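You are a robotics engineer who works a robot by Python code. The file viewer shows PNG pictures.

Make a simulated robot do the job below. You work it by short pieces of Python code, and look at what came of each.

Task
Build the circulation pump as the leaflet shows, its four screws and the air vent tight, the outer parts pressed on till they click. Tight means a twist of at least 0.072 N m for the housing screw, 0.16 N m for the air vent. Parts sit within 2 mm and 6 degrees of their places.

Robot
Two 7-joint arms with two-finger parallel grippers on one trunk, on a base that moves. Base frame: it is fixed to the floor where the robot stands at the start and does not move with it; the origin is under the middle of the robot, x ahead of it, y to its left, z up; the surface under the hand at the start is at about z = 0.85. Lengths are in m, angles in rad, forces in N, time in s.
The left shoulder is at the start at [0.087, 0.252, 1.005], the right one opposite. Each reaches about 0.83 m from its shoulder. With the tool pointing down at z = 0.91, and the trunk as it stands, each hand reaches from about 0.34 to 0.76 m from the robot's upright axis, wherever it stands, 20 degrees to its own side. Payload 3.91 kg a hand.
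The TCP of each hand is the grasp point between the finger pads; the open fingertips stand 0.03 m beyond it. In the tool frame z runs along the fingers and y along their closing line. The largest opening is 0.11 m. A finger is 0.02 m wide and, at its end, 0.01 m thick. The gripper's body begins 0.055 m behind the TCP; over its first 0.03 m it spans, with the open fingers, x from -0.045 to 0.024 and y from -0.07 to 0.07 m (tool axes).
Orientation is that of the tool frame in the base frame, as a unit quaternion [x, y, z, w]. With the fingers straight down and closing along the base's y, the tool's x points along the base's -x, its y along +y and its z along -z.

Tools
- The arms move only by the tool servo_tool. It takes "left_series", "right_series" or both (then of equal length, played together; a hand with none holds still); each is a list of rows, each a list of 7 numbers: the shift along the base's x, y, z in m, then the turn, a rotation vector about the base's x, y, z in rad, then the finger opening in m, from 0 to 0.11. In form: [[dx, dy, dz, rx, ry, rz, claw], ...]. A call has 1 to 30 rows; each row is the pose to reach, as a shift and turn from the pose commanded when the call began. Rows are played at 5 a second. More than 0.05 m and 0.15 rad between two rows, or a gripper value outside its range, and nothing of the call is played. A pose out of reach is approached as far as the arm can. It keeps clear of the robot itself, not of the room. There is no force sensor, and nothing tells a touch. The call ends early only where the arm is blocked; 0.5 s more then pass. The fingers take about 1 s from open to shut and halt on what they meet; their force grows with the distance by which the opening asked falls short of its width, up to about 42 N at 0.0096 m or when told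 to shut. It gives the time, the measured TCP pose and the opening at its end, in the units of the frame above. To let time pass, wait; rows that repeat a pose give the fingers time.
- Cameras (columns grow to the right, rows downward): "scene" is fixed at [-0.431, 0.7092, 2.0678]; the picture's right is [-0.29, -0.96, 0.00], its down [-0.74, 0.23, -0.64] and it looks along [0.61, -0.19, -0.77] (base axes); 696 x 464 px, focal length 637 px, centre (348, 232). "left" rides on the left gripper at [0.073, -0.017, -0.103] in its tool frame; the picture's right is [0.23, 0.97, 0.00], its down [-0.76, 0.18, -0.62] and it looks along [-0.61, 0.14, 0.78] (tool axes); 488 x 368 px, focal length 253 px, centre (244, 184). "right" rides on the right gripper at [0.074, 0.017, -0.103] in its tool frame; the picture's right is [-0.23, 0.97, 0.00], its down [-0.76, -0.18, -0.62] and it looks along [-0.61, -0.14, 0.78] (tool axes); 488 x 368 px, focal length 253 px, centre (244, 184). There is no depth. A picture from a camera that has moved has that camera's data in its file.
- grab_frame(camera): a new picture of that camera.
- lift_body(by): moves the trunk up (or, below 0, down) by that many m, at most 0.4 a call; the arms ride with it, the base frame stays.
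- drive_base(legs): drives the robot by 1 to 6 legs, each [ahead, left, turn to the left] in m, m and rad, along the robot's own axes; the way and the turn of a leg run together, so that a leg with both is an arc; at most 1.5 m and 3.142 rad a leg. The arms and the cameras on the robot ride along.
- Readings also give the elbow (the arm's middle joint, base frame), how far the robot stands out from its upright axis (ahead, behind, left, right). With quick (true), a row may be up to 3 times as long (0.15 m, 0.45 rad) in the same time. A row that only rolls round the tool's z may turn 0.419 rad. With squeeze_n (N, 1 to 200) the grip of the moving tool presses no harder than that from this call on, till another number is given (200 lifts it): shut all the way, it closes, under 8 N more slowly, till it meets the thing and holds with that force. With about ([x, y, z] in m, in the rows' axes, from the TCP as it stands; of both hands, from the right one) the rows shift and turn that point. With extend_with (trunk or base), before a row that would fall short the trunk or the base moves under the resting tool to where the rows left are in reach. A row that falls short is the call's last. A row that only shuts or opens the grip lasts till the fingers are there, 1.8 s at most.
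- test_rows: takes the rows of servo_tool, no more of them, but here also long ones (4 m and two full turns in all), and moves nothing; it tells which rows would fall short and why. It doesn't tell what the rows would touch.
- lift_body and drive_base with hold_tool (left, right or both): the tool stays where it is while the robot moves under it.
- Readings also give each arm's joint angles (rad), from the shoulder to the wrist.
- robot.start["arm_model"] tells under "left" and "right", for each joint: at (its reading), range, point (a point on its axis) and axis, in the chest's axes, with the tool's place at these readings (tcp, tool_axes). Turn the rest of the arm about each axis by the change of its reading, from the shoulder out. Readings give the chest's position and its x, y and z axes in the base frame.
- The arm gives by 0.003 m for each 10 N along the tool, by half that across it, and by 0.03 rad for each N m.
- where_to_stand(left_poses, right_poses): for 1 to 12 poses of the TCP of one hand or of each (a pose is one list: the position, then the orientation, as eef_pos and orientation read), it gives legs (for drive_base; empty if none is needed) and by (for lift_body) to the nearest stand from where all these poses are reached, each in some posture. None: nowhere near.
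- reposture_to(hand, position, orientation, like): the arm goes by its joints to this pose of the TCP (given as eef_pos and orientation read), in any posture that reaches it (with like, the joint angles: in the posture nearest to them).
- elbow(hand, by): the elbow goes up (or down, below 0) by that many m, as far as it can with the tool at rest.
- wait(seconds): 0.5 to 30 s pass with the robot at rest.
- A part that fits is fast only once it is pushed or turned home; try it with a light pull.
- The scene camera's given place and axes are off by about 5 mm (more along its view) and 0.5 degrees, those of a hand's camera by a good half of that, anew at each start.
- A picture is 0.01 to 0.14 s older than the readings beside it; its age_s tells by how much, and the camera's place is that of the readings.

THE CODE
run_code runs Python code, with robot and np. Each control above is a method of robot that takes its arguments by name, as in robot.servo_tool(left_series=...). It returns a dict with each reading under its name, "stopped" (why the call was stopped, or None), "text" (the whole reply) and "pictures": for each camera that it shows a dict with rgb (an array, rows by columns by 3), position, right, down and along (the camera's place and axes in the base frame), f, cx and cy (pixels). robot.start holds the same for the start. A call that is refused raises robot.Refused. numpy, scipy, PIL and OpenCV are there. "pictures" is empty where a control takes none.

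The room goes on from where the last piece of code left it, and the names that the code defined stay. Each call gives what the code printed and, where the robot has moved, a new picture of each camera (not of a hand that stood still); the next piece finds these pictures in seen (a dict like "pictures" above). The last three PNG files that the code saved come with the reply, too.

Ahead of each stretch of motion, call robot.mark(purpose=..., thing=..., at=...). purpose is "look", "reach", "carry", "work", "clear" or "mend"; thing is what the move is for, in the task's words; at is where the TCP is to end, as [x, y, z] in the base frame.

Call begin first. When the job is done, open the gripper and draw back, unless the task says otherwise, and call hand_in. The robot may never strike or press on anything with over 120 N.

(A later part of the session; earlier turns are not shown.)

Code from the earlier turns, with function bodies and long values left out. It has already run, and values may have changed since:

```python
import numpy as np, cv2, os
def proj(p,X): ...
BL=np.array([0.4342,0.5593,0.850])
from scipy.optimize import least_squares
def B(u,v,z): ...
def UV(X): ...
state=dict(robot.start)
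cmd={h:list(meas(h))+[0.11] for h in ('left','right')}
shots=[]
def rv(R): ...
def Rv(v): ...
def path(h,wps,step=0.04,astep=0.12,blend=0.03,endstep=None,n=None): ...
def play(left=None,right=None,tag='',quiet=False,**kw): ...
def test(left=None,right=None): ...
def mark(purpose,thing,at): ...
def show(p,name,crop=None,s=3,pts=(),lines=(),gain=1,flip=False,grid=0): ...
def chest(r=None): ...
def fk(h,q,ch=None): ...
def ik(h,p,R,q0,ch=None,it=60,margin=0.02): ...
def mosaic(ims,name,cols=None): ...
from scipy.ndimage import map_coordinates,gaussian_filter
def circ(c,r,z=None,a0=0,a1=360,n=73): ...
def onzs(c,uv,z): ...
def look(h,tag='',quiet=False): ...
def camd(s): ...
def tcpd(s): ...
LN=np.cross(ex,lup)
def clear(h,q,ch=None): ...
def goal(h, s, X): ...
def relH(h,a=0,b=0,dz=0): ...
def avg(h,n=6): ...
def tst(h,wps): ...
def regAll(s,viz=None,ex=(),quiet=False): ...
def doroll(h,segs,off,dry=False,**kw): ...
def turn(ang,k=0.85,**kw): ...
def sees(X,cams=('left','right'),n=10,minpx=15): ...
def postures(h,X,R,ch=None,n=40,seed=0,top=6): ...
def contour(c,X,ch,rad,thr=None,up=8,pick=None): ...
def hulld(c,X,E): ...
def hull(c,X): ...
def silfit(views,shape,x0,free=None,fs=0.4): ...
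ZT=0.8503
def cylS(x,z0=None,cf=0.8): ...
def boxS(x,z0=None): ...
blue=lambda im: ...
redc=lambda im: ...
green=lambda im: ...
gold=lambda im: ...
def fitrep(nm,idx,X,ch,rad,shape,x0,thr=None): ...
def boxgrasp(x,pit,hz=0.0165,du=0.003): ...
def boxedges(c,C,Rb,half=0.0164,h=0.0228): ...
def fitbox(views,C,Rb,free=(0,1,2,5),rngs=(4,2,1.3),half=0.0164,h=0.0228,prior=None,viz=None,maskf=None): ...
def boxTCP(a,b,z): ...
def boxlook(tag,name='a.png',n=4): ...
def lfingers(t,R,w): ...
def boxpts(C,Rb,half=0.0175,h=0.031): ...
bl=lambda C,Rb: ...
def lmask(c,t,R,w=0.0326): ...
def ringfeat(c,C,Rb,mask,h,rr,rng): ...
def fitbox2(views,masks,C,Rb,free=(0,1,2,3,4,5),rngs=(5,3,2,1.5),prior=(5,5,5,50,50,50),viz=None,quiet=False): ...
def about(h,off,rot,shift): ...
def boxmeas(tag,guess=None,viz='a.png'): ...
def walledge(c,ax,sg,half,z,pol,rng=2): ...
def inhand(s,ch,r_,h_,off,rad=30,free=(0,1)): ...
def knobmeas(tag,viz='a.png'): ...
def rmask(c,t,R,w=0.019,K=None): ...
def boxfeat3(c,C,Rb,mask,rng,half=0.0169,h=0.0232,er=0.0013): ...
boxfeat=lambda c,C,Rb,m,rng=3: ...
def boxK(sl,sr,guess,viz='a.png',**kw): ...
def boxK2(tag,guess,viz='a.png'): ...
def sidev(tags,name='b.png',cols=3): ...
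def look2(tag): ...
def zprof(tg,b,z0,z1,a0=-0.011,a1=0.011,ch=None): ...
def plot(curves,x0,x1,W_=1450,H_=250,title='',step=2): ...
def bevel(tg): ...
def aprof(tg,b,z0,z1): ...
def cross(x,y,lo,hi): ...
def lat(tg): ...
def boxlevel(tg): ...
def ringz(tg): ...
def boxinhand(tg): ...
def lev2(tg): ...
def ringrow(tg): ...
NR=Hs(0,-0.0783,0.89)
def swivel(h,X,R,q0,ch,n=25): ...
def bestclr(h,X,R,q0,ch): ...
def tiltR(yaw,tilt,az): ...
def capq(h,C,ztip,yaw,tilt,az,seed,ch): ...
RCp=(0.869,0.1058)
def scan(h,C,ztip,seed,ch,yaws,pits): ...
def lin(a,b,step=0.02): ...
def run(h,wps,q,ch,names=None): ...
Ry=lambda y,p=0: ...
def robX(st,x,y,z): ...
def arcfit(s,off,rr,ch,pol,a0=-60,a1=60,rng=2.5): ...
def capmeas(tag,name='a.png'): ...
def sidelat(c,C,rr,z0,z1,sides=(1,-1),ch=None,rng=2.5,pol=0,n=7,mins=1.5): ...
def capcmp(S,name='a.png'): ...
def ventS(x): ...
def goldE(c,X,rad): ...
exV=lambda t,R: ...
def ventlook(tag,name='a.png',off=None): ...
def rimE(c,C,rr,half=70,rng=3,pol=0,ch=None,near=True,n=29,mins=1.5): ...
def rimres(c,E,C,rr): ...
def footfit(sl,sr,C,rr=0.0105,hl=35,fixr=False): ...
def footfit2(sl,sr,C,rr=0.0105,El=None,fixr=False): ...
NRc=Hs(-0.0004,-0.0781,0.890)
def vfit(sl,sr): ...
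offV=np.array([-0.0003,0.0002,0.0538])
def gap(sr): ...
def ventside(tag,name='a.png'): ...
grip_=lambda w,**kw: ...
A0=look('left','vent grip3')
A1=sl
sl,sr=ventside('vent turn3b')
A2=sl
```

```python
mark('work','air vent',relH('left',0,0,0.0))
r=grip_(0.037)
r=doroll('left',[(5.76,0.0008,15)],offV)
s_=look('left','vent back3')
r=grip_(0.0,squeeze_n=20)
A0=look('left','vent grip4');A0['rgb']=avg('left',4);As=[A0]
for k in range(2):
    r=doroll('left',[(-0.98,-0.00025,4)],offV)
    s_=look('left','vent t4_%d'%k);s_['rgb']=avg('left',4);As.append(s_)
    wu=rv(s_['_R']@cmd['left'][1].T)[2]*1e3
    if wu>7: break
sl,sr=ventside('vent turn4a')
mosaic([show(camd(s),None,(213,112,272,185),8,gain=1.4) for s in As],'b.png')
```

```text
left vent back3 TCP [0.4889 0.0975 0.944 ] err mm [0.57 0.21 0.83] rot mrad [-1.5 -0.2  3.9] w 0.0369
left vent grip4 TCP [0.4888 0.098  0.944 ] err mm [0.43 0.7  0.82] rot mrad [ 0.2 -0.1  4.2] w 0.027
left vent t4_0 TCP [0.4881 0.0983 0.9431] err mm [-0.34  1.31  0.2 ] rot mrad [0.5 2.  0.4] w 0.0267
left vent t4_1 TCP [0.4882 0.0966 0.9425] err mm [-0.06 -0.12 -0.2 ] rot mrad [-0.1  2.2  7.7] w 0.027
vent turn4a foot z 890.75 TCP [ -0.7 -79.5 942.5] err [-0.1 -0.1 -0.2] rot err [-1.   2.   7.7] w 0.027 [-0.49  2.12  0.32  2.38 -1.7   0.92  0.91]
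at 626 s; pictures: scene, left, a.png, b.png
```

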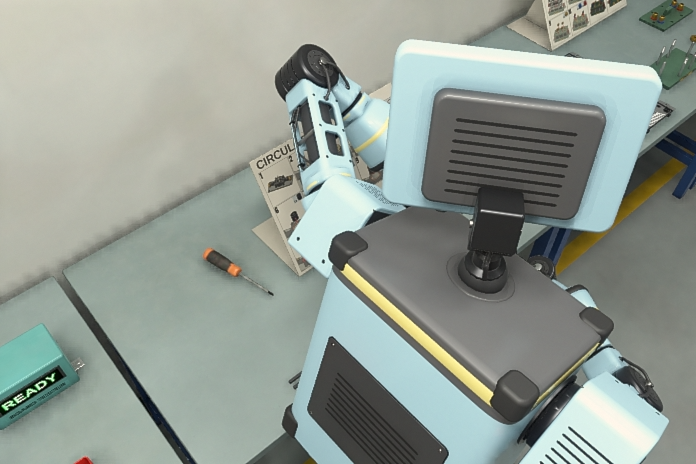

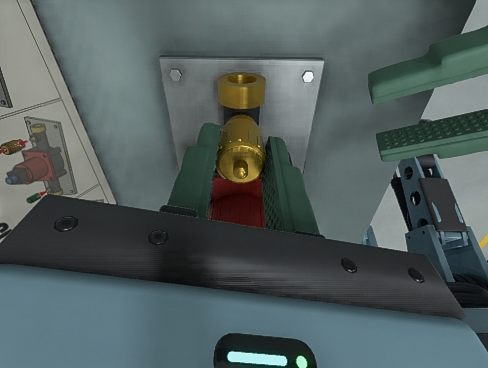

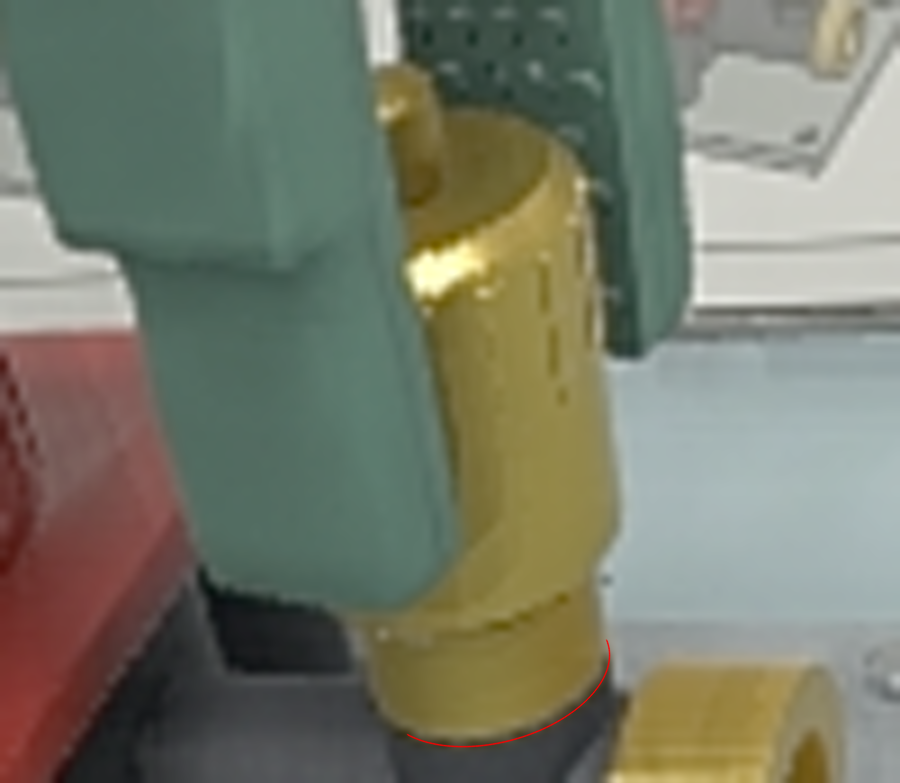

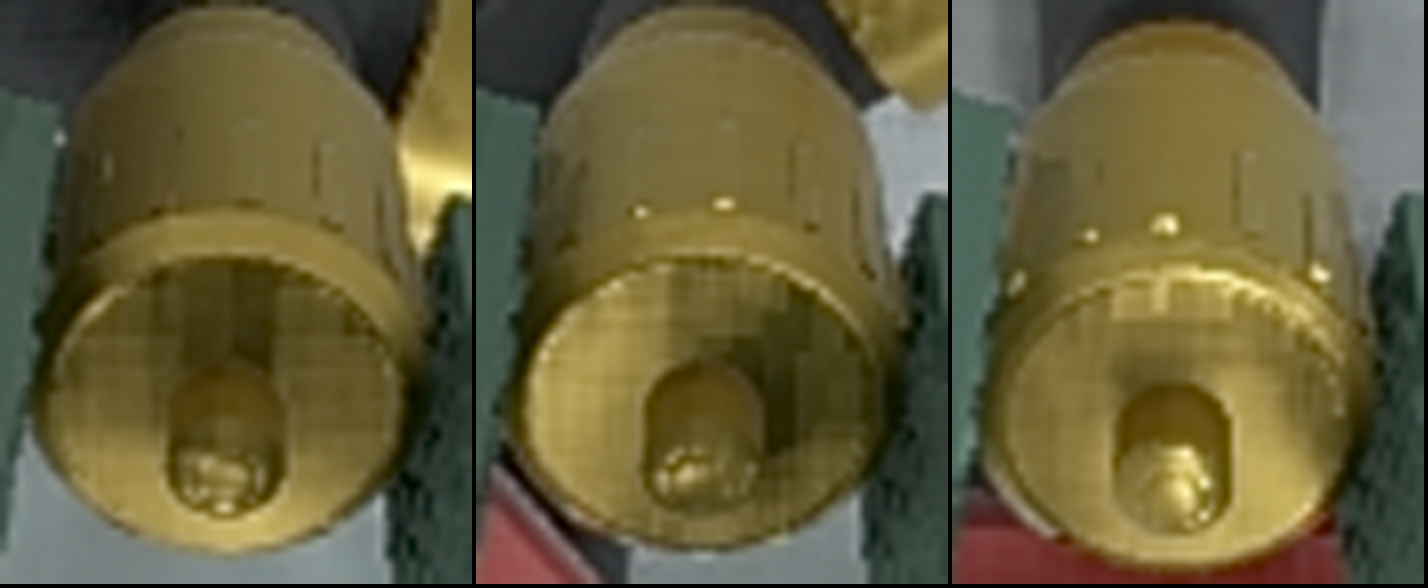

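```python
S1=sr
mark('work','air vent',cmd['left'][0])
r=doroll('left',[(-0.16,-0.0003,2)],offV)
sl,S2=ventside('vent last');sl['rgb']=avg('left',8);W1=sl
mark('clear','air vent',cmd['left'][0])
r=grip_(0.040)
W2=look('left','vent open');W2['rgb']=avg('left',8)
S3=look('right','vent open',quiet=True);S3['rgb']=avg('right',8)
for s in (W1,W2):
    regAll(s,ex=exV(s['_t'],s['_R']))
c0=camd(S1);uv=proj(c0,NR+[0,0,0.028])
mosaic([show(dict(c0,rgb=s['rgb']),None,(uv[0]-22,uv[1]-35,uv[0]+26,uv[1]+42),10,gain=1.3) for s in (S1,S2,S3)],'b.png')
# spring-back from the picture itself
g=lambda s:cv2.cvtColor(s['rgb'].astype(np.uint8),cv2.COLOR_RGB2GRAY)
m=np.zeros((368,488),np.uint8);m[:190]=255;m[105:,165:320]=0;m[20:,360:]=0
p0=cv2.goodFeaturesToTrack(g(W1),120,0.02,5,mask=m);p1,st,_=cv2.calcOpticalFlowPyrLK(g(W1),g(W2),p0,None,winSize=(13,13))
c_=dict(camd(W1));P0=onzs(c_,p0[st[:,0]==1,0]+.5,0.87)[:,:2];P1=onzs(c_,p1[st[:,0]==1,0]+.5,0.87)[:,:2]
f=least_squares(lambda y:((P0-NR[:2])@np.array([[1,y[0]],[-y[0],1]])+y[1:]+NR[:2]-P1).ravel()*1e3,[0,0,0],loss='cauchy',f_scale=0.1,x_scale=1e-3);print('world turns in picture by mrad',f.x*1e3,len(P0))
```

```text
vent last foot z 890.85 TCP [ -1.4 -80.5 942.1] err [-0.7 -1.1 -0.3] rot err [-0.8  2.2  5.7] w 0.0273 [-0.49  2.13  0.31  2.38 -1.69  0.91  0.74]
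left vent open TCP [0.4896 0.0961 0.9419] err mm [ 1.4  -0.66 -0.43] rot mrad [-0.4  1.5  3.7] w 0.0401
reg vent last d [ 0.   -0.32  1.62] [-0.1  -0.28  0.88] sd [0.17 0.15 0.27] inl 101 / 104 med 0.18 TCP H [ -1.35 -80.87 943.68] tilt [   1.3    1.8 1177.6]
reg vent open d [-0.19 -0.69  0.93] [-0.32 -0.07  0.34] sd [0.16 0.15 0.24] inl 90 / 92 med 0.12 TCP H [  0.5  -80.74 942.87] tilt [   0.2    1.6 1175.1]
world turns in picture by mrad [ 7.3459 -0.9213 -0.4878] 95
at 627 s; pictures: scene, left, a.png, b.png
```

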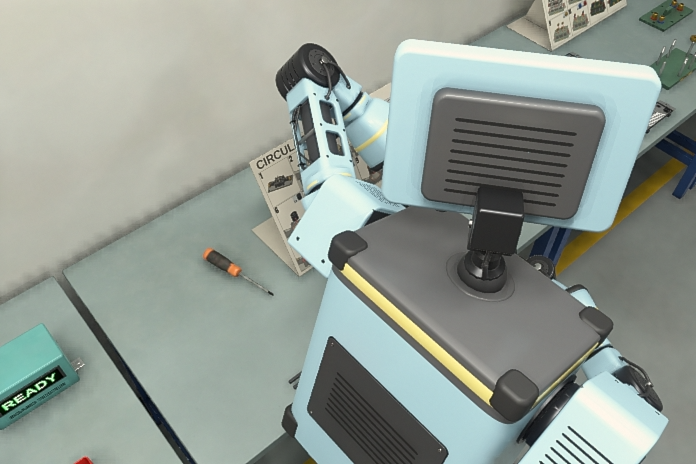

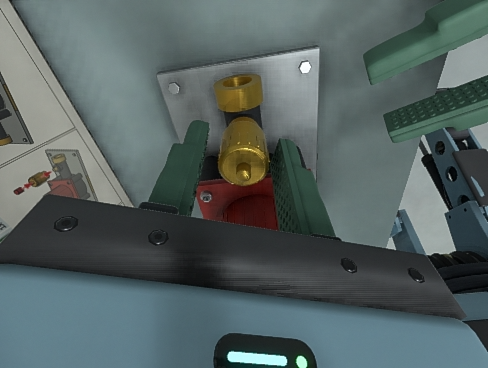

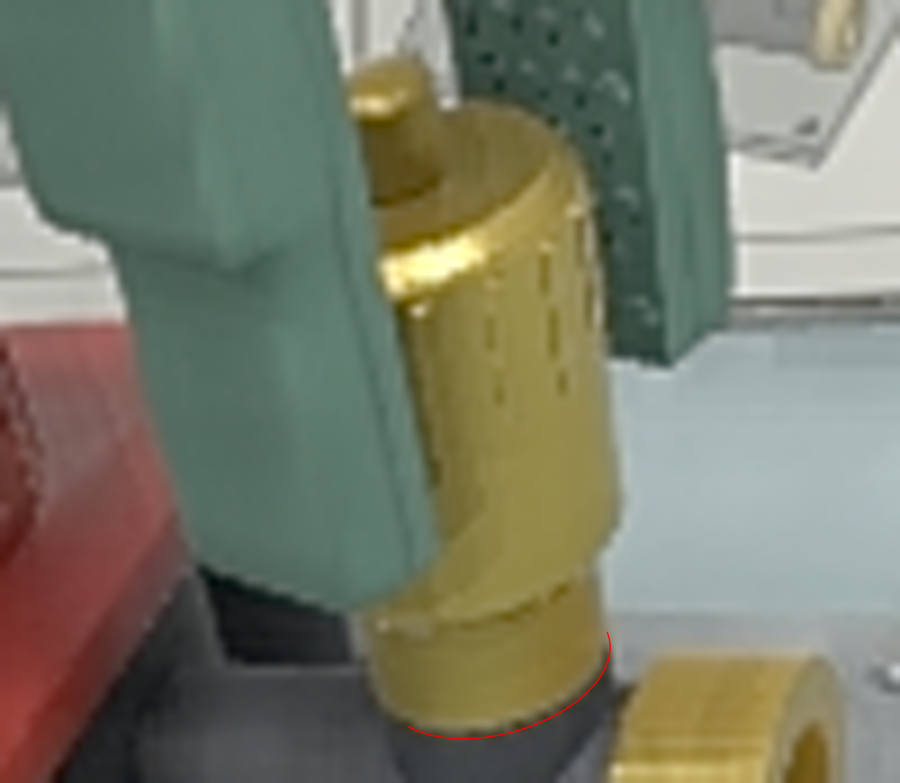

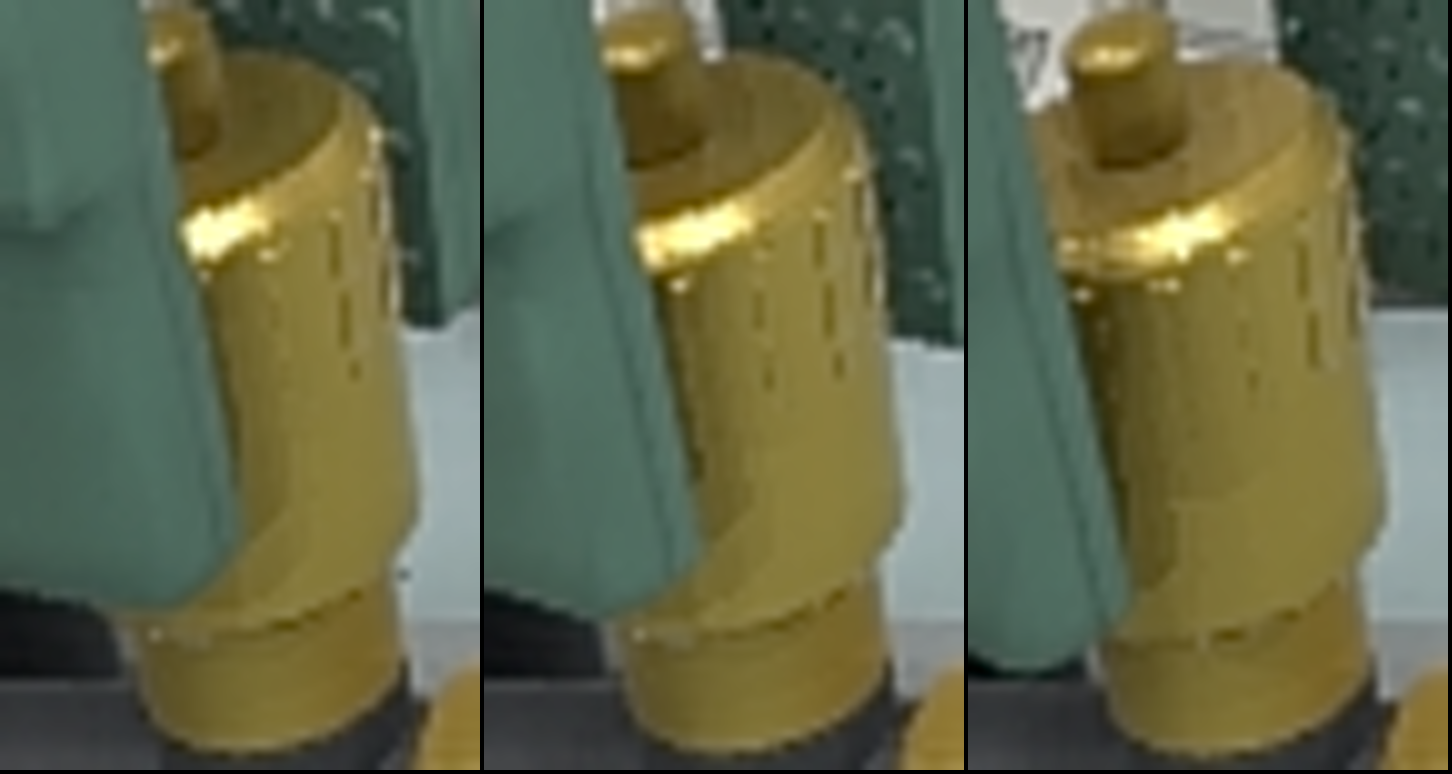

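```python
c_=camd(W1);g1=cv2.GaussianBlur(W1['rgb'].astype(np.float32).mean(2),(0,0),0.8);g2=cv2.GaussianBlur(W2['rgb'].astype(np.float32).mean(2),(0,0),0.8)
yy,xx=np.mgrid[4:190,4:360];uvs=np.c_[xx.ravel(),yy.ravel()]+0.5
d=c_['along']+np.outer((uvs[:,0]-c_['cx'])/c_['f'],c_['right'])+np.outer((uvs[:,1]-c_['cy'])/c_['f'],c_['down']);o=c_['position']
Xp=o+d*((0.856-o[2])/d[:,2])[:,None];tl=((BL-o)@LN)/(d@LN);Xl=o+d*tl[:,None];onl=(tl>0)&(Xl[:,2]>ZT+0.002)&(uvs[:,0]<140)
X=np.where(onl[:,None],Xl,Xp);gm=np.hypot(*np.gradient(g1))[yy,xx].ravel()
ok=(gm>2.5)&~((uvs[:,1]>100)&(uvs[:,0]>140)&(uvs[:,0]<345))&~((uvs[:,1]>68)&(uvs[:,0]>205)&(uvs[:,0]<275))&(uvs[:,1]<185)
X=X[ok];I=g1[yy,xx].ravel()[ok];T0=tcpd(W1)[0]
def resid(y):
    Rr=Rv(y[3:6]*1e-3);Xc=T0+(X-T0-y[:3]*1e-3)@Rr;uv=proj(c_,Xc)
    return map_coordinates(g2,[uv[:,1]-.5,uv[:,0]-.5],order=3,mode='nearest')*(1+y[6]*1e-2)+y[7]-I
f=least_squares(resid,np.zeros(8),loss='soft_l1',f_scale=2,diff_step=None);J=f.jac;cov=np.linalg.inv(J.T@J)*np.mean(f.fun**2)*8
print(len(X),'hand shift mm',np.round(UV(f.x[:3]),2),'turn mrad',np.round(UV(f.x[3:6]),2),'sd',np.round(np.sqrt(np.diag(cov))[:6],2),np.std(f.fun))
```

```text
9269 hand shift mm [ 1.14 -0.22 -0.03] turn mrad [ 0.04 -0.02 -4.6 ] sd [0.01 0.01 0.01 0.02 0.01 0.03] 7.277905534421278
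at 627 s; pictures: none, as the robot has not moved
```

```python
def springback(W1,W2):
    c_=camd(W1);g1=cv2.GaussianBlur(W1['rgb'].astype(np.float32).mean(2),(0,0),0.8);g2=cv2.GaussianBlur(W2['rgb'].astype(np.float32).mean(2),(0,0),0.8)
    yy,xx=np.mgrid[4:190,4:340];uvs=np.c_[xx.ravel(),yy.ravel()]+0.5
    d=c_['along']+np.outer((uvs[:,0]-c_['cx'])/c_['f'],c_['right'])+np.outer((uvs[:,1]-c_['cy'])/c_['f'],c_['down']);o=c_['position']
    Xp=o+d*((0.856-o[2])/d[:,2])[:,None];tl=((BL-o)@LN)/(d@LN);Xl=o+d*tl[:,None];onl=(tl>0)&(Xl[:,2]>ZT+0.002)&(uvs[:,0]<140)
    X=np.where(onl[:,None],Xl,Xp);gm=np.hypot(*np.gradient(g1))[yy,xx].ravel()
    ok=(gm>2.5)&~((uvs[:,1]>100)&(uvs[:,0]>140)&(uvs[:,0]<345))&~((uvs[:,1]>68)&(uvs[:,0]>205)&(uvs[:,0]<275))&(uvs[:,1]<185)
    X=X[ok];I=g1[yy,xx].ravel()[ok];T0=tcpd(W1)[0]
    def resid(y):
        Rr=Rv(y[3:6]*1e-3);Xc=T0+(X-T0-y[:3]*1e-3)@Rr;uv=proj(c_,Xc)
        return map_coordinates(g2,[uv[:,1]-.5,uv[:,0]-.5],order=3,mode='nearest')*(1+y[6]*1e-2)+y[7]-I
    f=least_squares(resid,np.zeros(8),loss='soft_l1',f_scale=2)
    print(len(X),'hand shift mm',np.round(UV(f.x[:3]),2),'turn mrad',np.round(UV(f.x[3:6]),2))
p_=relH('left',-0.0007,0.0022,0);mark('work','air vent',p_)
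r=play(left=[(p_,cmd['left'][1],0.036),(p_,cmd['left'][1],0.0)],quiet=True,squeeze_n=36)
sl,S4=ventside('vent regrip')
r=doroll('left',[(-0.16,-0.0002,2)],offV)
sl,S5=ventside('vent hard');sl['rgb']=avg('left',8);W3=sl
c0=camd(S1);uv=proj(c0,NR+[0,0,0.028])
mosaic([show(dict(c0,rgb=s['rgb']),None,(uv[0]-22,uv[1]-35,uv[0]+26,uv[1]+42),10,gain=1.3) for s in (S3,S4,S5)],'b.png')
```

```text
vent regrip foot z 890.8 TCP [ -0.1 -77.1 942.9] err [1.3 0.1 0.6] rot err [0.9 1.5 3.7] w 0.0269 [-0.49  2.13  0.3   2.38 -1.7   0.91  0.74]
vent hard foot z 890.8 TCP [  0.1 -77.3 942.3] err [ 1.6 -0.1  0.1] rot err [ 3.  -0.9 12.2] w 0.0269 [-0.48  2.14  0.3   2.38 -1.7   0.91  0.6 ]
at 629 s; pictures: scene, left, a.png, b.png
```

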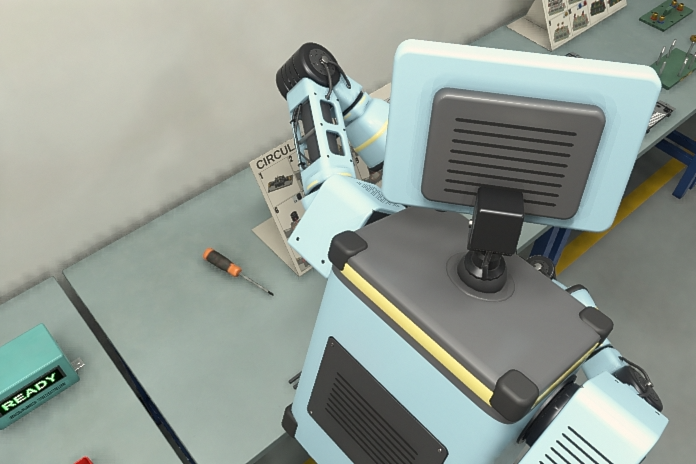

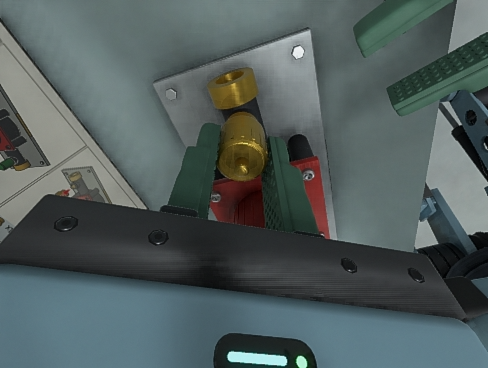

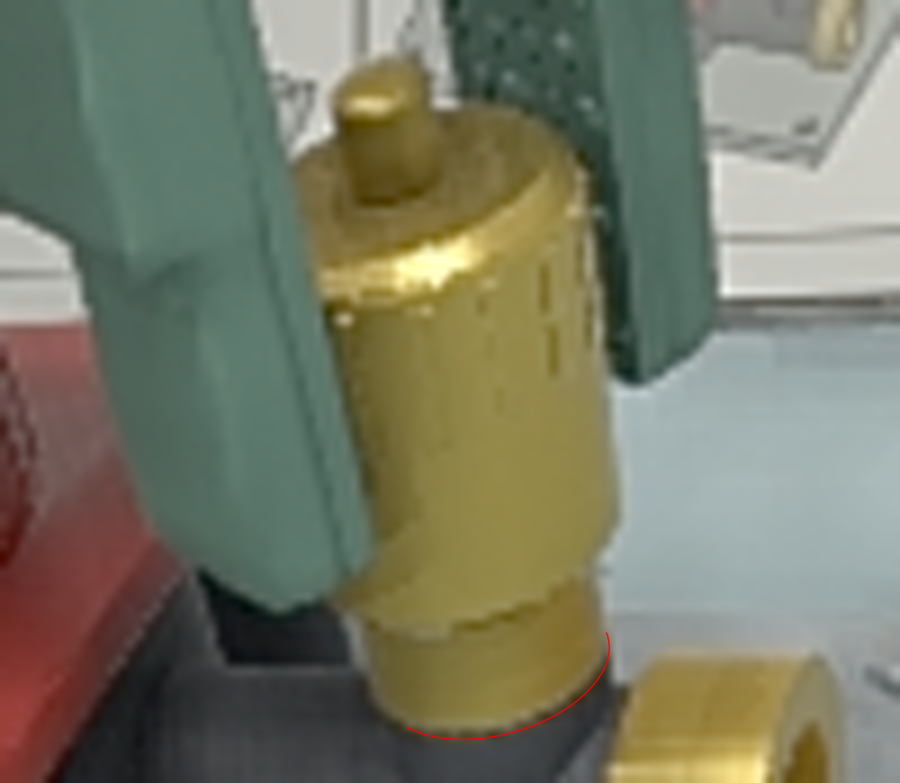

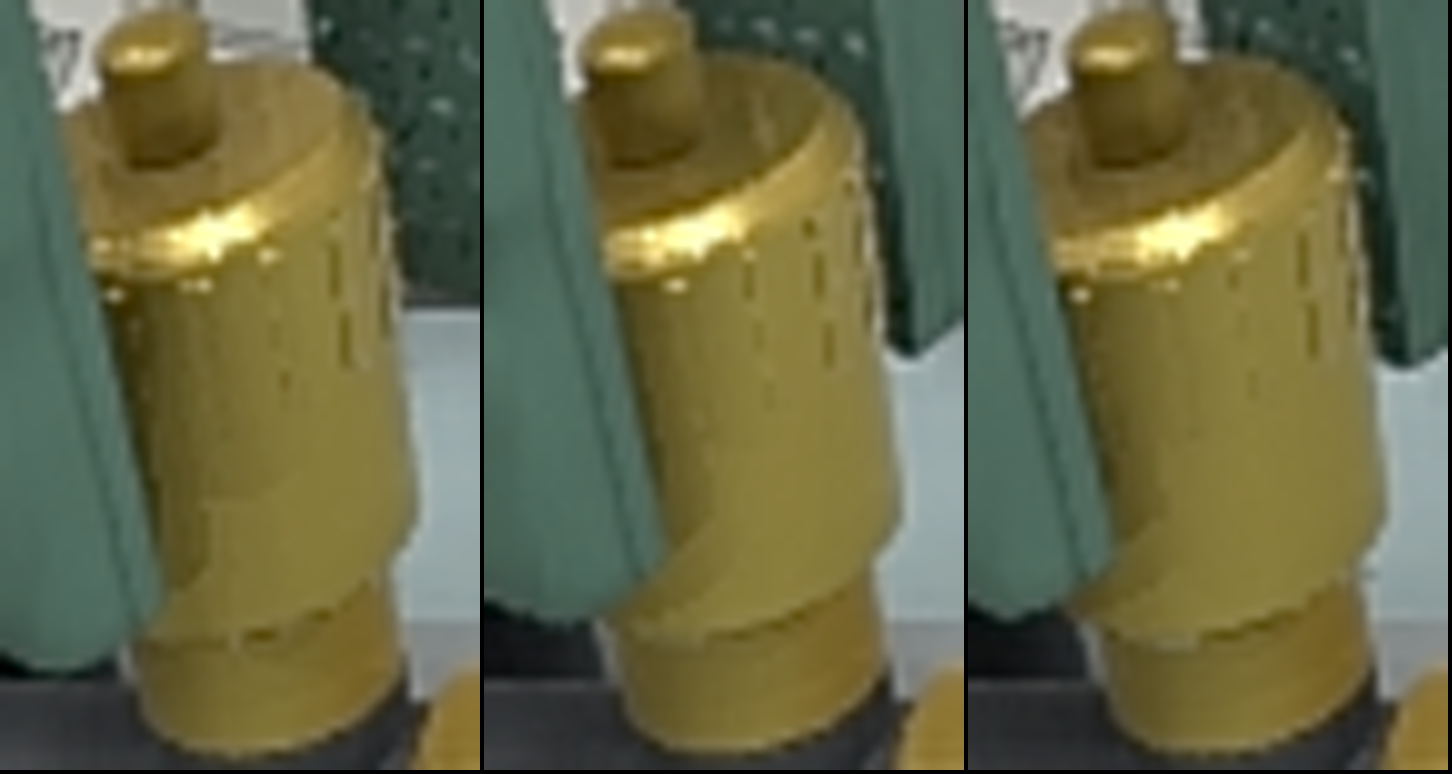

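```python
mark('clear','air vent',cmd['left'][0])
r=grip_(0.040,squeeze_n=200)
W4=look('left','vent open2');W4['rgb']=avg('left',8);springback(W3,W4)
regAll(W4,ex=exV(W4['_t'],W4['_R']))
ch=chest();qL=np.array(state['left_joint angles']);print(qL)
RC=B(RCp[0],RCp[1],ZT)
def capTCP(R,z=0.0035): # fingertips just clear of the table, cap between the pad ends
    return RC+[0,0,0.007]-R@[0,0,0.0255]
for yw,pit in ((-135,16),(-135,10),(-150,12),(-120,16),(-180,10),(-90,10),(90,0),(45,-12),(60,-12),(0,-10),(30,-12),(-135,0)):
    R=Ry(yw,pit);X=capTCP(R);best=None
    for q7 in (2.5,0,-2.5):
        sd=np.array([0.6,2.0,0.0,1.2,-1.2,0.9,q7]);o=bestclr('left',X,R,sd,ch)
        if o is not None: best=o;break
    print(yw,pit,UV(X),best)
```

```text
left vent open2 TCP [0.4882 0.0997 0.9426] err mm [0.77 0.74 0.48] rot mrad [ 1.2 -2.2  1.6] w 0.0396
9421 hand shift mm [-0.85 -0.01 -0.03] turn mrad [ -0.2    0.1  -11.45]
reg vent open2 d [-0.34 -0.99  0.36] [-0.52 -0.03 -0.11] sd [0.15 0.14 0.18] inl 126 / 133 med 0.1 TCP H [ -1.04 -77.45 943.  ] tilt [  -0.5   -2.4 1012.5]
[-0.487  2.14   0.3    2.384 -1.703  0.904  0.592]
-135 16 [0.874  0.1108 0.8818] (array([-0.4 ,  1.9 , -0.43,  1.18, -0.2 ,  0.8 ,  1.27]), array([0.033, 6.   , 0.041]), array([0.73, 0.29, 1.27]))
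-135 10 [0.8721 0.1089 0.8824] (array([-0.18,  1.79, -0.39,  1.24, -0.75,  0.84,  1.64]), array([0.026, 5.   , 0.05 ]), array([0.74, 0.33, 1.26]))
-150 12 [0.8736 0.1085 0.8822] (array([-0.44,  1.88, -0.3 ,  1.15, -0.44,  0.87,  1.19]), array([0.031, 6.   , 0.028]), array([0.74, 0.29, 1.26]))
-120 16 [0.8725 0.1119 0.8818] (array([-0.03,  1.8 , -0.6 ,  1.27, -0.54,  0.73,  1.72]), array([0.028, 6.   , 0.053]), array([0.74, 0.33, 1.26]))
-180 10 [0.8734 0.1058 0.8824] (array([ 2.11,  1.51, -2.36,  1.09, -1.12,  1.18,  0.99]), array([0.023, 6.   , 0.01 ]), array([0.75, 0.33, 1.2 ]))
-90 10 [0.869  0.1102 0.8824] (array([-0.05,  1.86, -0.59,  1.4 , -0.8 ,  0.61,  2.52]), array([0.01 , 5.   , 0.057]), array([0.74, 0.33, 1.28]))
90 0 [0.869  0.1058 0.8828] (array([-0.28,  1.82, -0.26,  1.3 , -1.02,  0.85, -0.46]), array([0.009, 5.   , 0.057]), array([0.74, 0.31, 1.26]))
45 -12 [0.8727 0.1095 0.8822] (array([-0.28,  1.84, -0.4 ,  1.22, -0.54,  0.81, -1.64]), array([0.029, 5.   , 0.047]), array([0.74, 0.31, 1.26]))
60 -12 [0.8717 0.1104 0.8822] (array([ 0.06,  1.76, -0.58,  1.29,  2.35, -0.78,  1.91]), array([0.024, 5.   , 0.047]), array([0.74, 0.34, 1.25]))
0 -10 [0.8734 0.1058 0.8824] (array([ 2.07,  1.51, -2.32,  1.09, -1.12,  1.19, -2.15]), array([0.023, 6.   , 0.045]), array([0.75, 0.33, 1.2 ]))
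30 -12 [0.8736 0.1085 0.8822] (array([-0.43,  1.86, -0.29,  1.15, -0.47,  0.88, -1.93]), array([0.031, 6.   , 0.044]), array([0.74, 0.3 , 1.26]))
-135 0 [0.869  0.1058 0.8828] (array([-0.3 ,  1.84, -0.27,  1.3 , -0.98,  0.84,  1.89]), array([0.009, 5.   , 0.065]), array([0.74, 0.31, 1.27]))
at 630 s; pictures: scene, left
```

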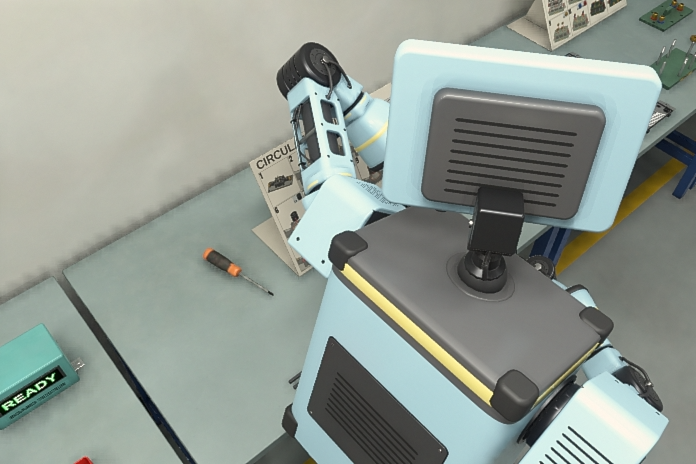

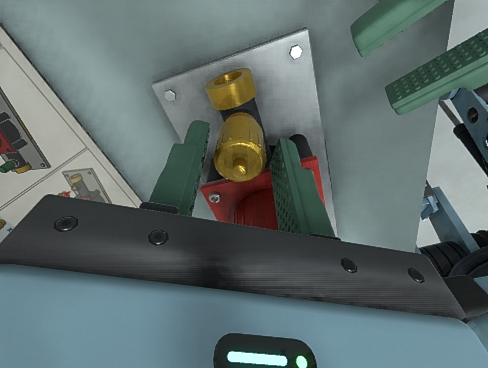

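```python
RK=Ry(-135,14);XK=capTCP(RK)
y0=np.degrees(np.arctan2(*(UV(-cmd['left'][1][:,0])[[1,0]])));print('yaw now',y0,UV(XK))
wps=[('up',B(0.492,0.096,1.01),Ry(y0+8)),('out',B(0.56,0.06,1.075),Ry(y0+50)),('rise',B(0.68,0.05,1.18),Ry(y0+110,4)),('over',B(0.80,0.09,1.195),Ry(-140,10)),('behind',B(0.885,0.112,1.15),RK),('mid',B(0.882,0.112,1.0),RK),('low',XK+[0,0,0.04],RK),('cap',XK,RK)]
q=run('left',wps,qL,ch)
print(tst('left',[(w[1],w[2]) for w in wps[:4]]))
print(sees(RC))
```

```text
yaw now 57.92787593938735 [0.8734 0.1102 0.882 ]
  up        [-0.22  2.08  0.29  2.41 -1.47  1.06  0.58] e 0.0 margin 0.1 clr 0.141 end [ 0.162 13.     0.238] elbow [0.7  0.27 1.35]
  out       [ 0.06  2.01  0.17  2.19 -1.26  1.26  0.95] e 0.0 margin 0.13 clr 0.139 end [ 0.137 17.     0.227] elbow [0.71 0.31 1.35]
  rise      [ 0.35  2.08 -0.03  1.76 -1.    1.51  1.48] e 0.0 margin 0.35 clr 0.088 end [ 0.09  17.     0.212] elbow [0.71 0.36 1.38]
  over      [ 0.6   2.1  -0.41  1.47 -0.9   1.49  1.95] e 0.0 margin 0.47 clr 0.048 end [ 0.059 17.     0.115] elbow [0.71 0.4  1.37]
  behind    [ 0.62  1.96 -0.53  1.18 -0.92  1.5   1.77] e 0.0 margin 0.49 clr 0.054 end [ 0.089 17.     0.033] elbow [0.73 0.39 1.33]
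  mid       [ 0.68  1.82 -0.85  1.27 -0.94  1.17  1.73] e 0.0 margin 0.55 clr 0.051 end [ 0.058 13.     0.035] elbow [0.74 0.38 1.28]
  low       [ 0.65  1.71 -0.93  1.26 -0.95  1.03  1.71] e 0.0 margin 0.77 clr 0.041 end [0.04  6.    0.047] elbow [0.75 0.37 1.24]
  cap       [ 0.63  1.64 -0.95  1.2  -0.97  0.98  1.68] e 0.0 margin 0.88 clr 0.025 end [0.026 6.    0.043] elbow [0.75 0.36 1.22]
every row is in reach
[(np.float64(0.152), 21, 'left', 'imp low', [348, 31], [0.86, 0.05, 0.99]), (np.float64(0.153), 22, 'left', 'imp gripped', [348, 28], [0.86, 0.05, 0.99]), (np.float64(0.206), 20, 'left', 'imp pre', [322, 24], [0.86, 0.05, 1.05]), (np.float64(0.45), 19, 'left', 'behind', [255, 75], [0.76, 0.06, 1.28]), (np.float64(0.457), 23, 'left', 'imp lifted', [272, 72], [0.77, 0.03, 1.29]), (np.float64(0.506), 230, 'right', 'BR in3', [57, 180], [0.48, 0.07, 1.17]), (np.float64(0.509), 221, 'right', 'BR in2', [56, 178], [0.48, 0.07, 1.18]), (np.float64(0.511), 229, 'right', 'BR hover3', [58, 177], [0.48, 0.07, 1.18]), (np.float64(0.512), 213, 'right', 'BR in', [66, 183], [0.48, 0.08, 1.18]), (np.float64(0.514), 220, 'right', 'BR hover2', [59, 174], [0.48, 0.08, 1.18])]
at 630 s; pictures: scene
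```

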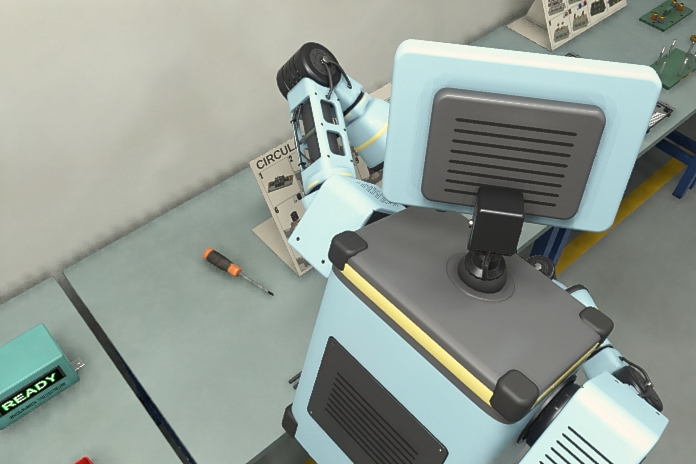

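```python
ims=[show(camd(shots[i]),None,(0,0,488,230),1.55,gain=1.3,lines=[circ(RC,0.012)]) for i in (19,20)]
mosaic(ims,'a.png')
S6=look('right','peg',quiet=True);S6['rgb']=avg('right',10);regAll(S6,ex=exV(W4['_t'],W4['_R'])+lfingers(W4['_t'],W4['_R'],0.04)[:2],quiet=True)
ims=[]
for c_ in (camd(W4),camd(S6)):
    uv=proj(c_,NRc+[0,0,0.044]);ims.append(show(c_,None,(uv[0]-27,uv[1]-27,uv[0]+27,uv[1]+27),14,gain=1.3,lines=[circ(NRc+[0,0,0.0415],0.004),circ(NRc+[0,0,0.050],0.0035),circ(NRc+[0,0,0.0415],0.0118)]))
mosaic(ims,'b.png')
c_=camd(shots[21]);uv=proj(c_,RC+[0,0,0.006]);show(c_,'c.png',(uv[0]-30,uv[1]-25,uv[0]+30,uv[1]+25),12,gain=1.3,lines=[circ(RC,0.0069),circ(RC+[0,0,0.0127],0.0069)])
```

```text
at 630 s; pictures: a.png, b.png, c.png
```

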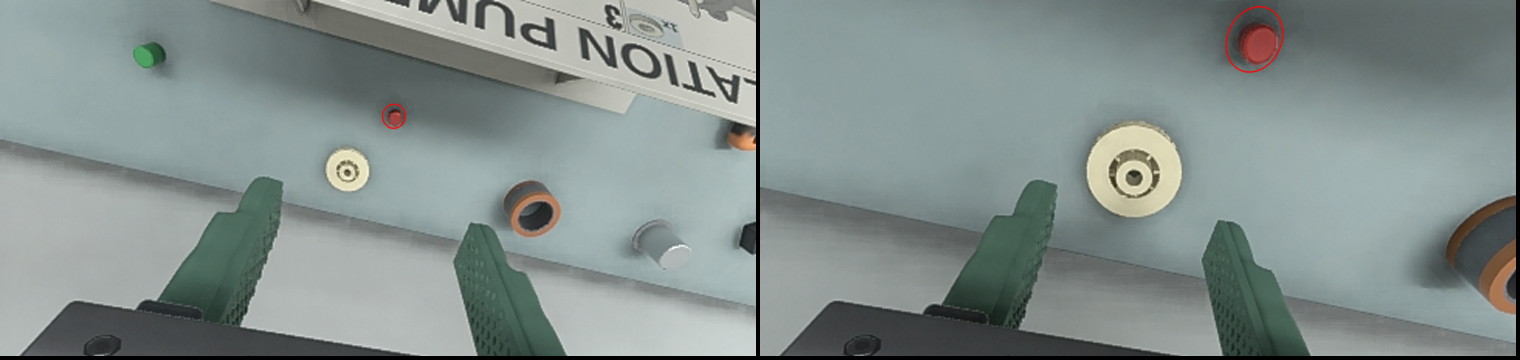

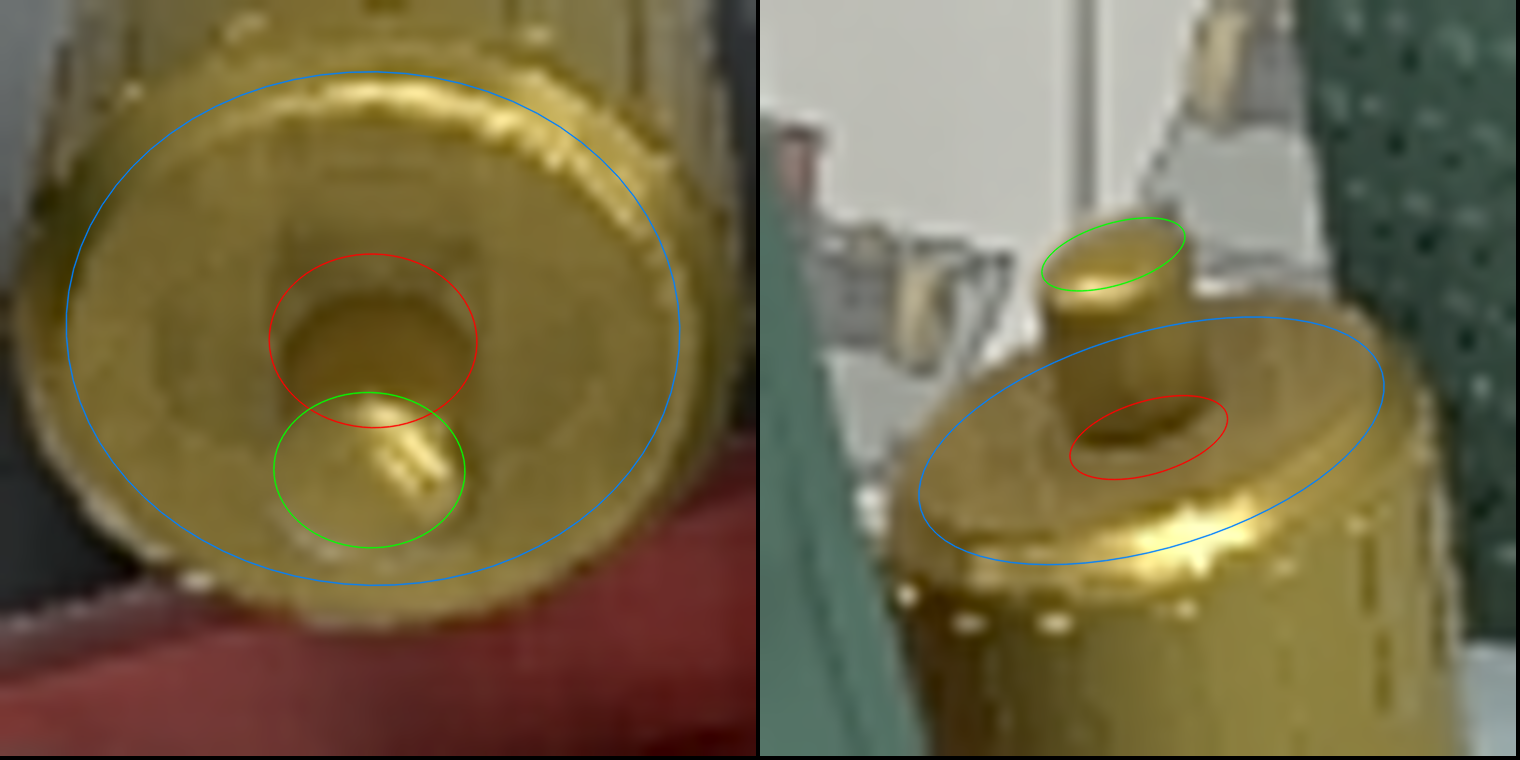

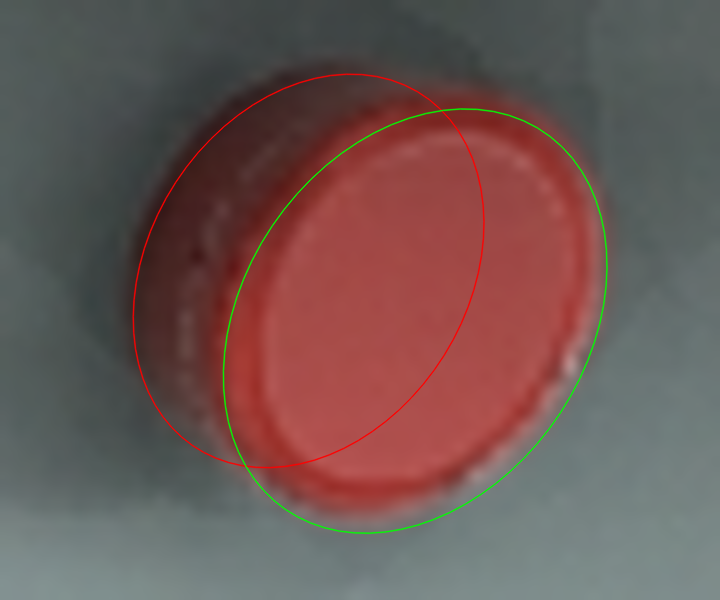

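```python
p0_=cmd['left'][0]
wp=[(p0_+[0,0,0.07],Ry(y0+6),0.04),(B(0.56,0.06,1.075),Ry(y0+45),0.036),(B(0.68,0.05,1.18),Ry(y0+100,4),0.032),(B(0.79,0.085,1.20),Ry(-155,9),0.032),(B(0.868,0.108,1.165),RK,0.032)]
L_=path('left',wp,step=0.04,astep=0.13,blend=0.035);print(len(L_))
q=qL.copy();worst=9;ww=9
for X,R_,w in L_:
    q,e=ik('left',X,R_,q,ch);cl=clear('left',q,ch);worst=min(worst,cl[0]);ww=min(ww,cl[2])
print(worst,ww,np.round(q,2));test(left=L_)
assert worst>0.04 and ww>0.03
mark('reach','red cap',XK)
r=play(left=L_)
k1=look('left','red1');k1['rgb']=avg('left',6);qL=np.array(state['left_joint angles']);ch=chest();print(np.round(clear('left',qL,ch),3),UV(fk('left',qL,ch)[2][3]))
q=run('left',[('mid',B(0.879,0.111,1.0),RK),('low',XK+[0,0,0.04],RK),('cap',XK,RK)],qL,ch)
c_=camd(k1);uv=proj(c_,RC+[0,0,0.006]);show(c_,'a.png',(uv[0]-30,uv[1]-25,uv[0]+30,uv[1]+25),12,gain=1.3,lines=[circ(RC,0.0069),circ(RC+[0,0,0.0127],0.0069)])
```

```text
26
0.05296396574034858 0.05043163505998052 [ 0.63  2.   -0.52  1.25 -0.9   1.49  1.82]
every row is in reach
left t 635.2 uvz [0.8695 0.1078 1.1643] err mm [ 1.53 -0.16 -0.7 ] rot err [-0.0033  0.0018  0.0027] w 0.0315 q [0.602, 2.026, -0.534, 1.243, -0.852, 1.473, 1.796]
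left red1 TCP [0.8693 0.1079 1.1634] err mm [ 1.26 -0.14 -1.63] rot mrad [-1.7  2.6  2.3] w 0.0315
[ 0.078 17.     0.049] [0.7197 0.3907 1.3468]
  mid       [ 0.65  1.84 -0.83  1.29 -0.91  1.15  1.73] e 0.0 margin 0.56 clr 0.045 end [ 0.054 13.     0.039] elbow [0.74 0.38 1.28]
  low       [ 0.62  1.73 -0.9   1.26 -0.94  1.02  1.7 ] e 0.0 margin 0.75 clr 0.041 end [0.044 5.    0.042] elbow [0.75 0.37 1.25]
  cap       [ 0.6   1.65 -0.92  1.21 -0.96  0.98  1.68] e 0.0 margin 0.87 clr 0.025 end [0.026 6.    0.044] elbow [0.75 0.36 1.22]
at 635 s; pictures: scene, left, a.png
```

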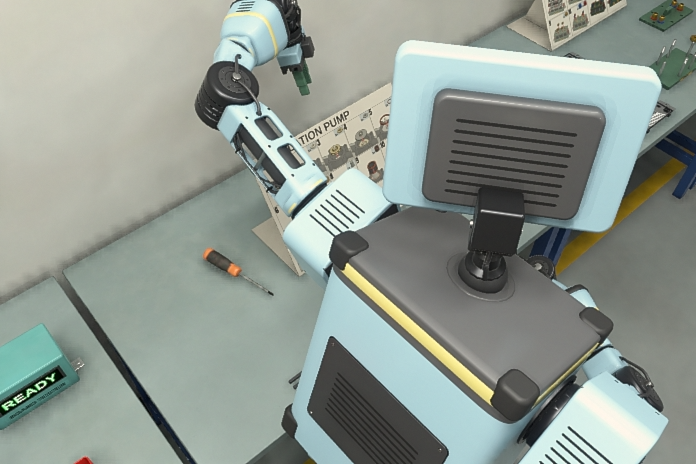

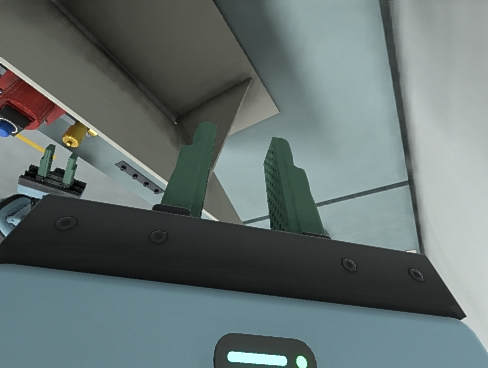

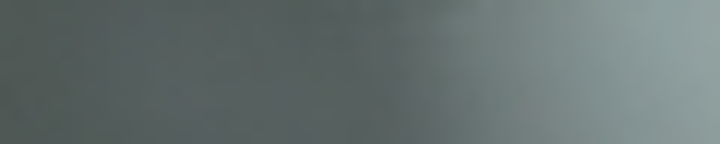

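```python
mark('reach','red cap',XK)
r=play(left=path('left',[(B(0.875,0.110,1.08),RK,0.032),(XK+[0,0,0.08],RK,0.032)],step=0.035,blend=0.03))
k2=look('left','red2');k2['rgb']=avg('left',6);qL=np.array(state['left_joint angles']);ch=chest();print(np.round(clear('left',qL,ch),3),UV(fk('left',qL,ch)[2][3]))
q=run('left',[('low',XK+[0,0,0.04],RK),('cap',XK,RK)],qL,ch);print(bestclr('left',XK,RK,q,ch))
c_=camd(k2);E=contour(c_,RC+[0,0,0.006],redc,24)
xr,m=silfit([(c_,E)],cylS,[RCp[0]*1e3,RCp[1]*1e3,6.9,12.7],free=[0,1,2,3]);print(xr,m)
uv=proj(c_,RC+[0,0,0.006]);show(c_,'a.png',(uv[0]-30,uv[1]-25,uv[0]+30,uv[1]+25),14,gain=1.5,lines=[hull(c_,cylS(xr)),E])
```

```text
left t 637.2 uvz [0.8713 0.1093 0.9607] err mm [-2.07 -0.81 -1.34] rot err [-0.0017  0.0026 -0.0003] w 0.0315 q [0.602, 1.806, -0.864, 1.314, -0.899, 1.059, 1.721]
left red2 TCP [0.8714 0.1096 0.961 ] err mm [-2.01 -0.52 -1.06] rot mrad [-0.2  1.9  0.6] w 0.0315
[0.058 5.    0.048] [0.7434 0.3744 1.2711]
  low       [ 0.58  1.73 -0.88  1.26 -0.92  1.01  1.7 ] e 0.0 margin 0.8 clr 0.042 end [0.042 5.    0.044] elbow [0.75 0.37 1.25]
  cap       [ 0.56  1.65 -0.89  1.21 -0.95  0.97  1.68] e 0.0002 margin 0.86 clr 0.026 end [0.026 6.    0.045] elbow [0.75 0.36 1.22]
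(array([-0.31,  1.87, -0.43,  1.21, -0.38,  0.8 ,  1.39]), array([0.032, 6.   , 0.045]), array([0.74, 0.3 , 1.27]))
[867.876  106.0208   6.9151  13.1374] 0.18372884010040025
at 637 s; pictures: scene, left, a.png
```

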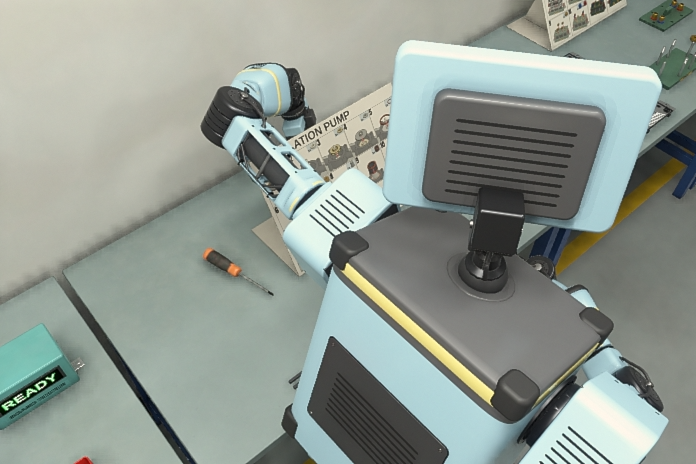

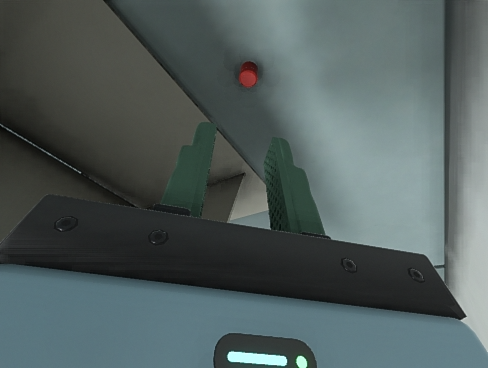

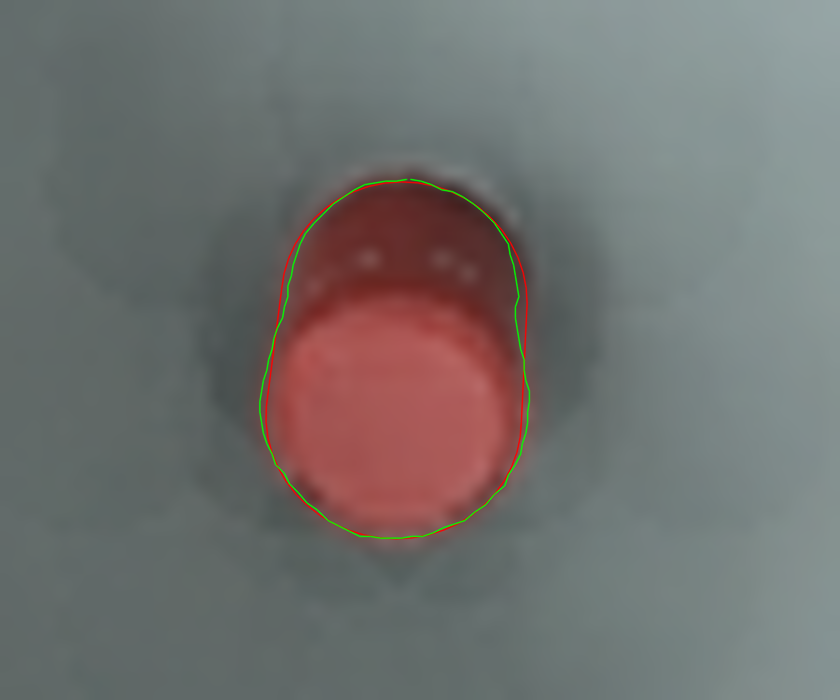

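```python
RC=B(0.8680,0.1060,ZT);XK=capTCP(RK)
mark('reach','red cap',XK)
pl=goal('left',k2,XK+[0,0,0.010])
r=play(left=path('left',[(pl,RK,0.030)],step=0.025),quiet=True)
k3=look('left','red3');k3['rgb']=avg('left',6);qL=np.array(state['left_joint angles']);ch=chest();print(np.round(clear('left',qL,ch),3))
c_=camd(k3);E3=contour(c_,RC+[0,0,0.006],redc,30)
xr3,m=silfit([(c_,E3)],cylS,xr,free=[0,1,2,3]);print(xr3,m)
cap5=lambda x:cylS(x[:4],z0=x[4]/1e3)
c2_=camd(k2);x5,m=silfit([(c2_,E),(c_,E3)],cap5,np.r_[xr,ZT*1e3]);print(x5,m)
t,R=tcpd(k3);print('cap bottom in tool',np.round(R.T@(B(xr3[0]/1e3,xr3[1]/1e3,ZT)-t)*1e3,2),np.round(R.T@(B(*(x5[[0,1,4]]/1e3))-t)*1e3,2))
def tipbox(t,R,w):
    return [t+np.array([[0.0095,sg*w/2,0.0],[0.0095,sg*w/2,0.03],[-0.0095,sg*w/2,0.03],[-0.0095,sg*w/2,0.0]])@R.T for sg in (1,-1)]
uv=proj(c_,RC+[0,0,0.006]);show(c_,'a.png',(uv[0]-55,uv[1]-35,uv[0]+55,uv[1]+55),10,gain=1.6,lines=[hull(c_,cylS(xr3))]+tipbox(t,R,k3['w']))
```

```text
left red3 TCP [0.8753 0.1126 0.8926] err mm [ 0.95  1.75 -0.48] rot mrad [0.1 4.4 0. ] w 0.0306
[0.031 6.    0.042]
[868.6845 106.7208   6.4695  14.2371] 0.14087966130469454
[867.52   105.3353   6.7201  14.1211 848.3978] 0.16614368129752322
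cap bottom in tool [ 1.76 -0.38 43.21] [ 0.48 -0.21 45.5 ]
at 639 s; pictures: scene, left, a.png
```

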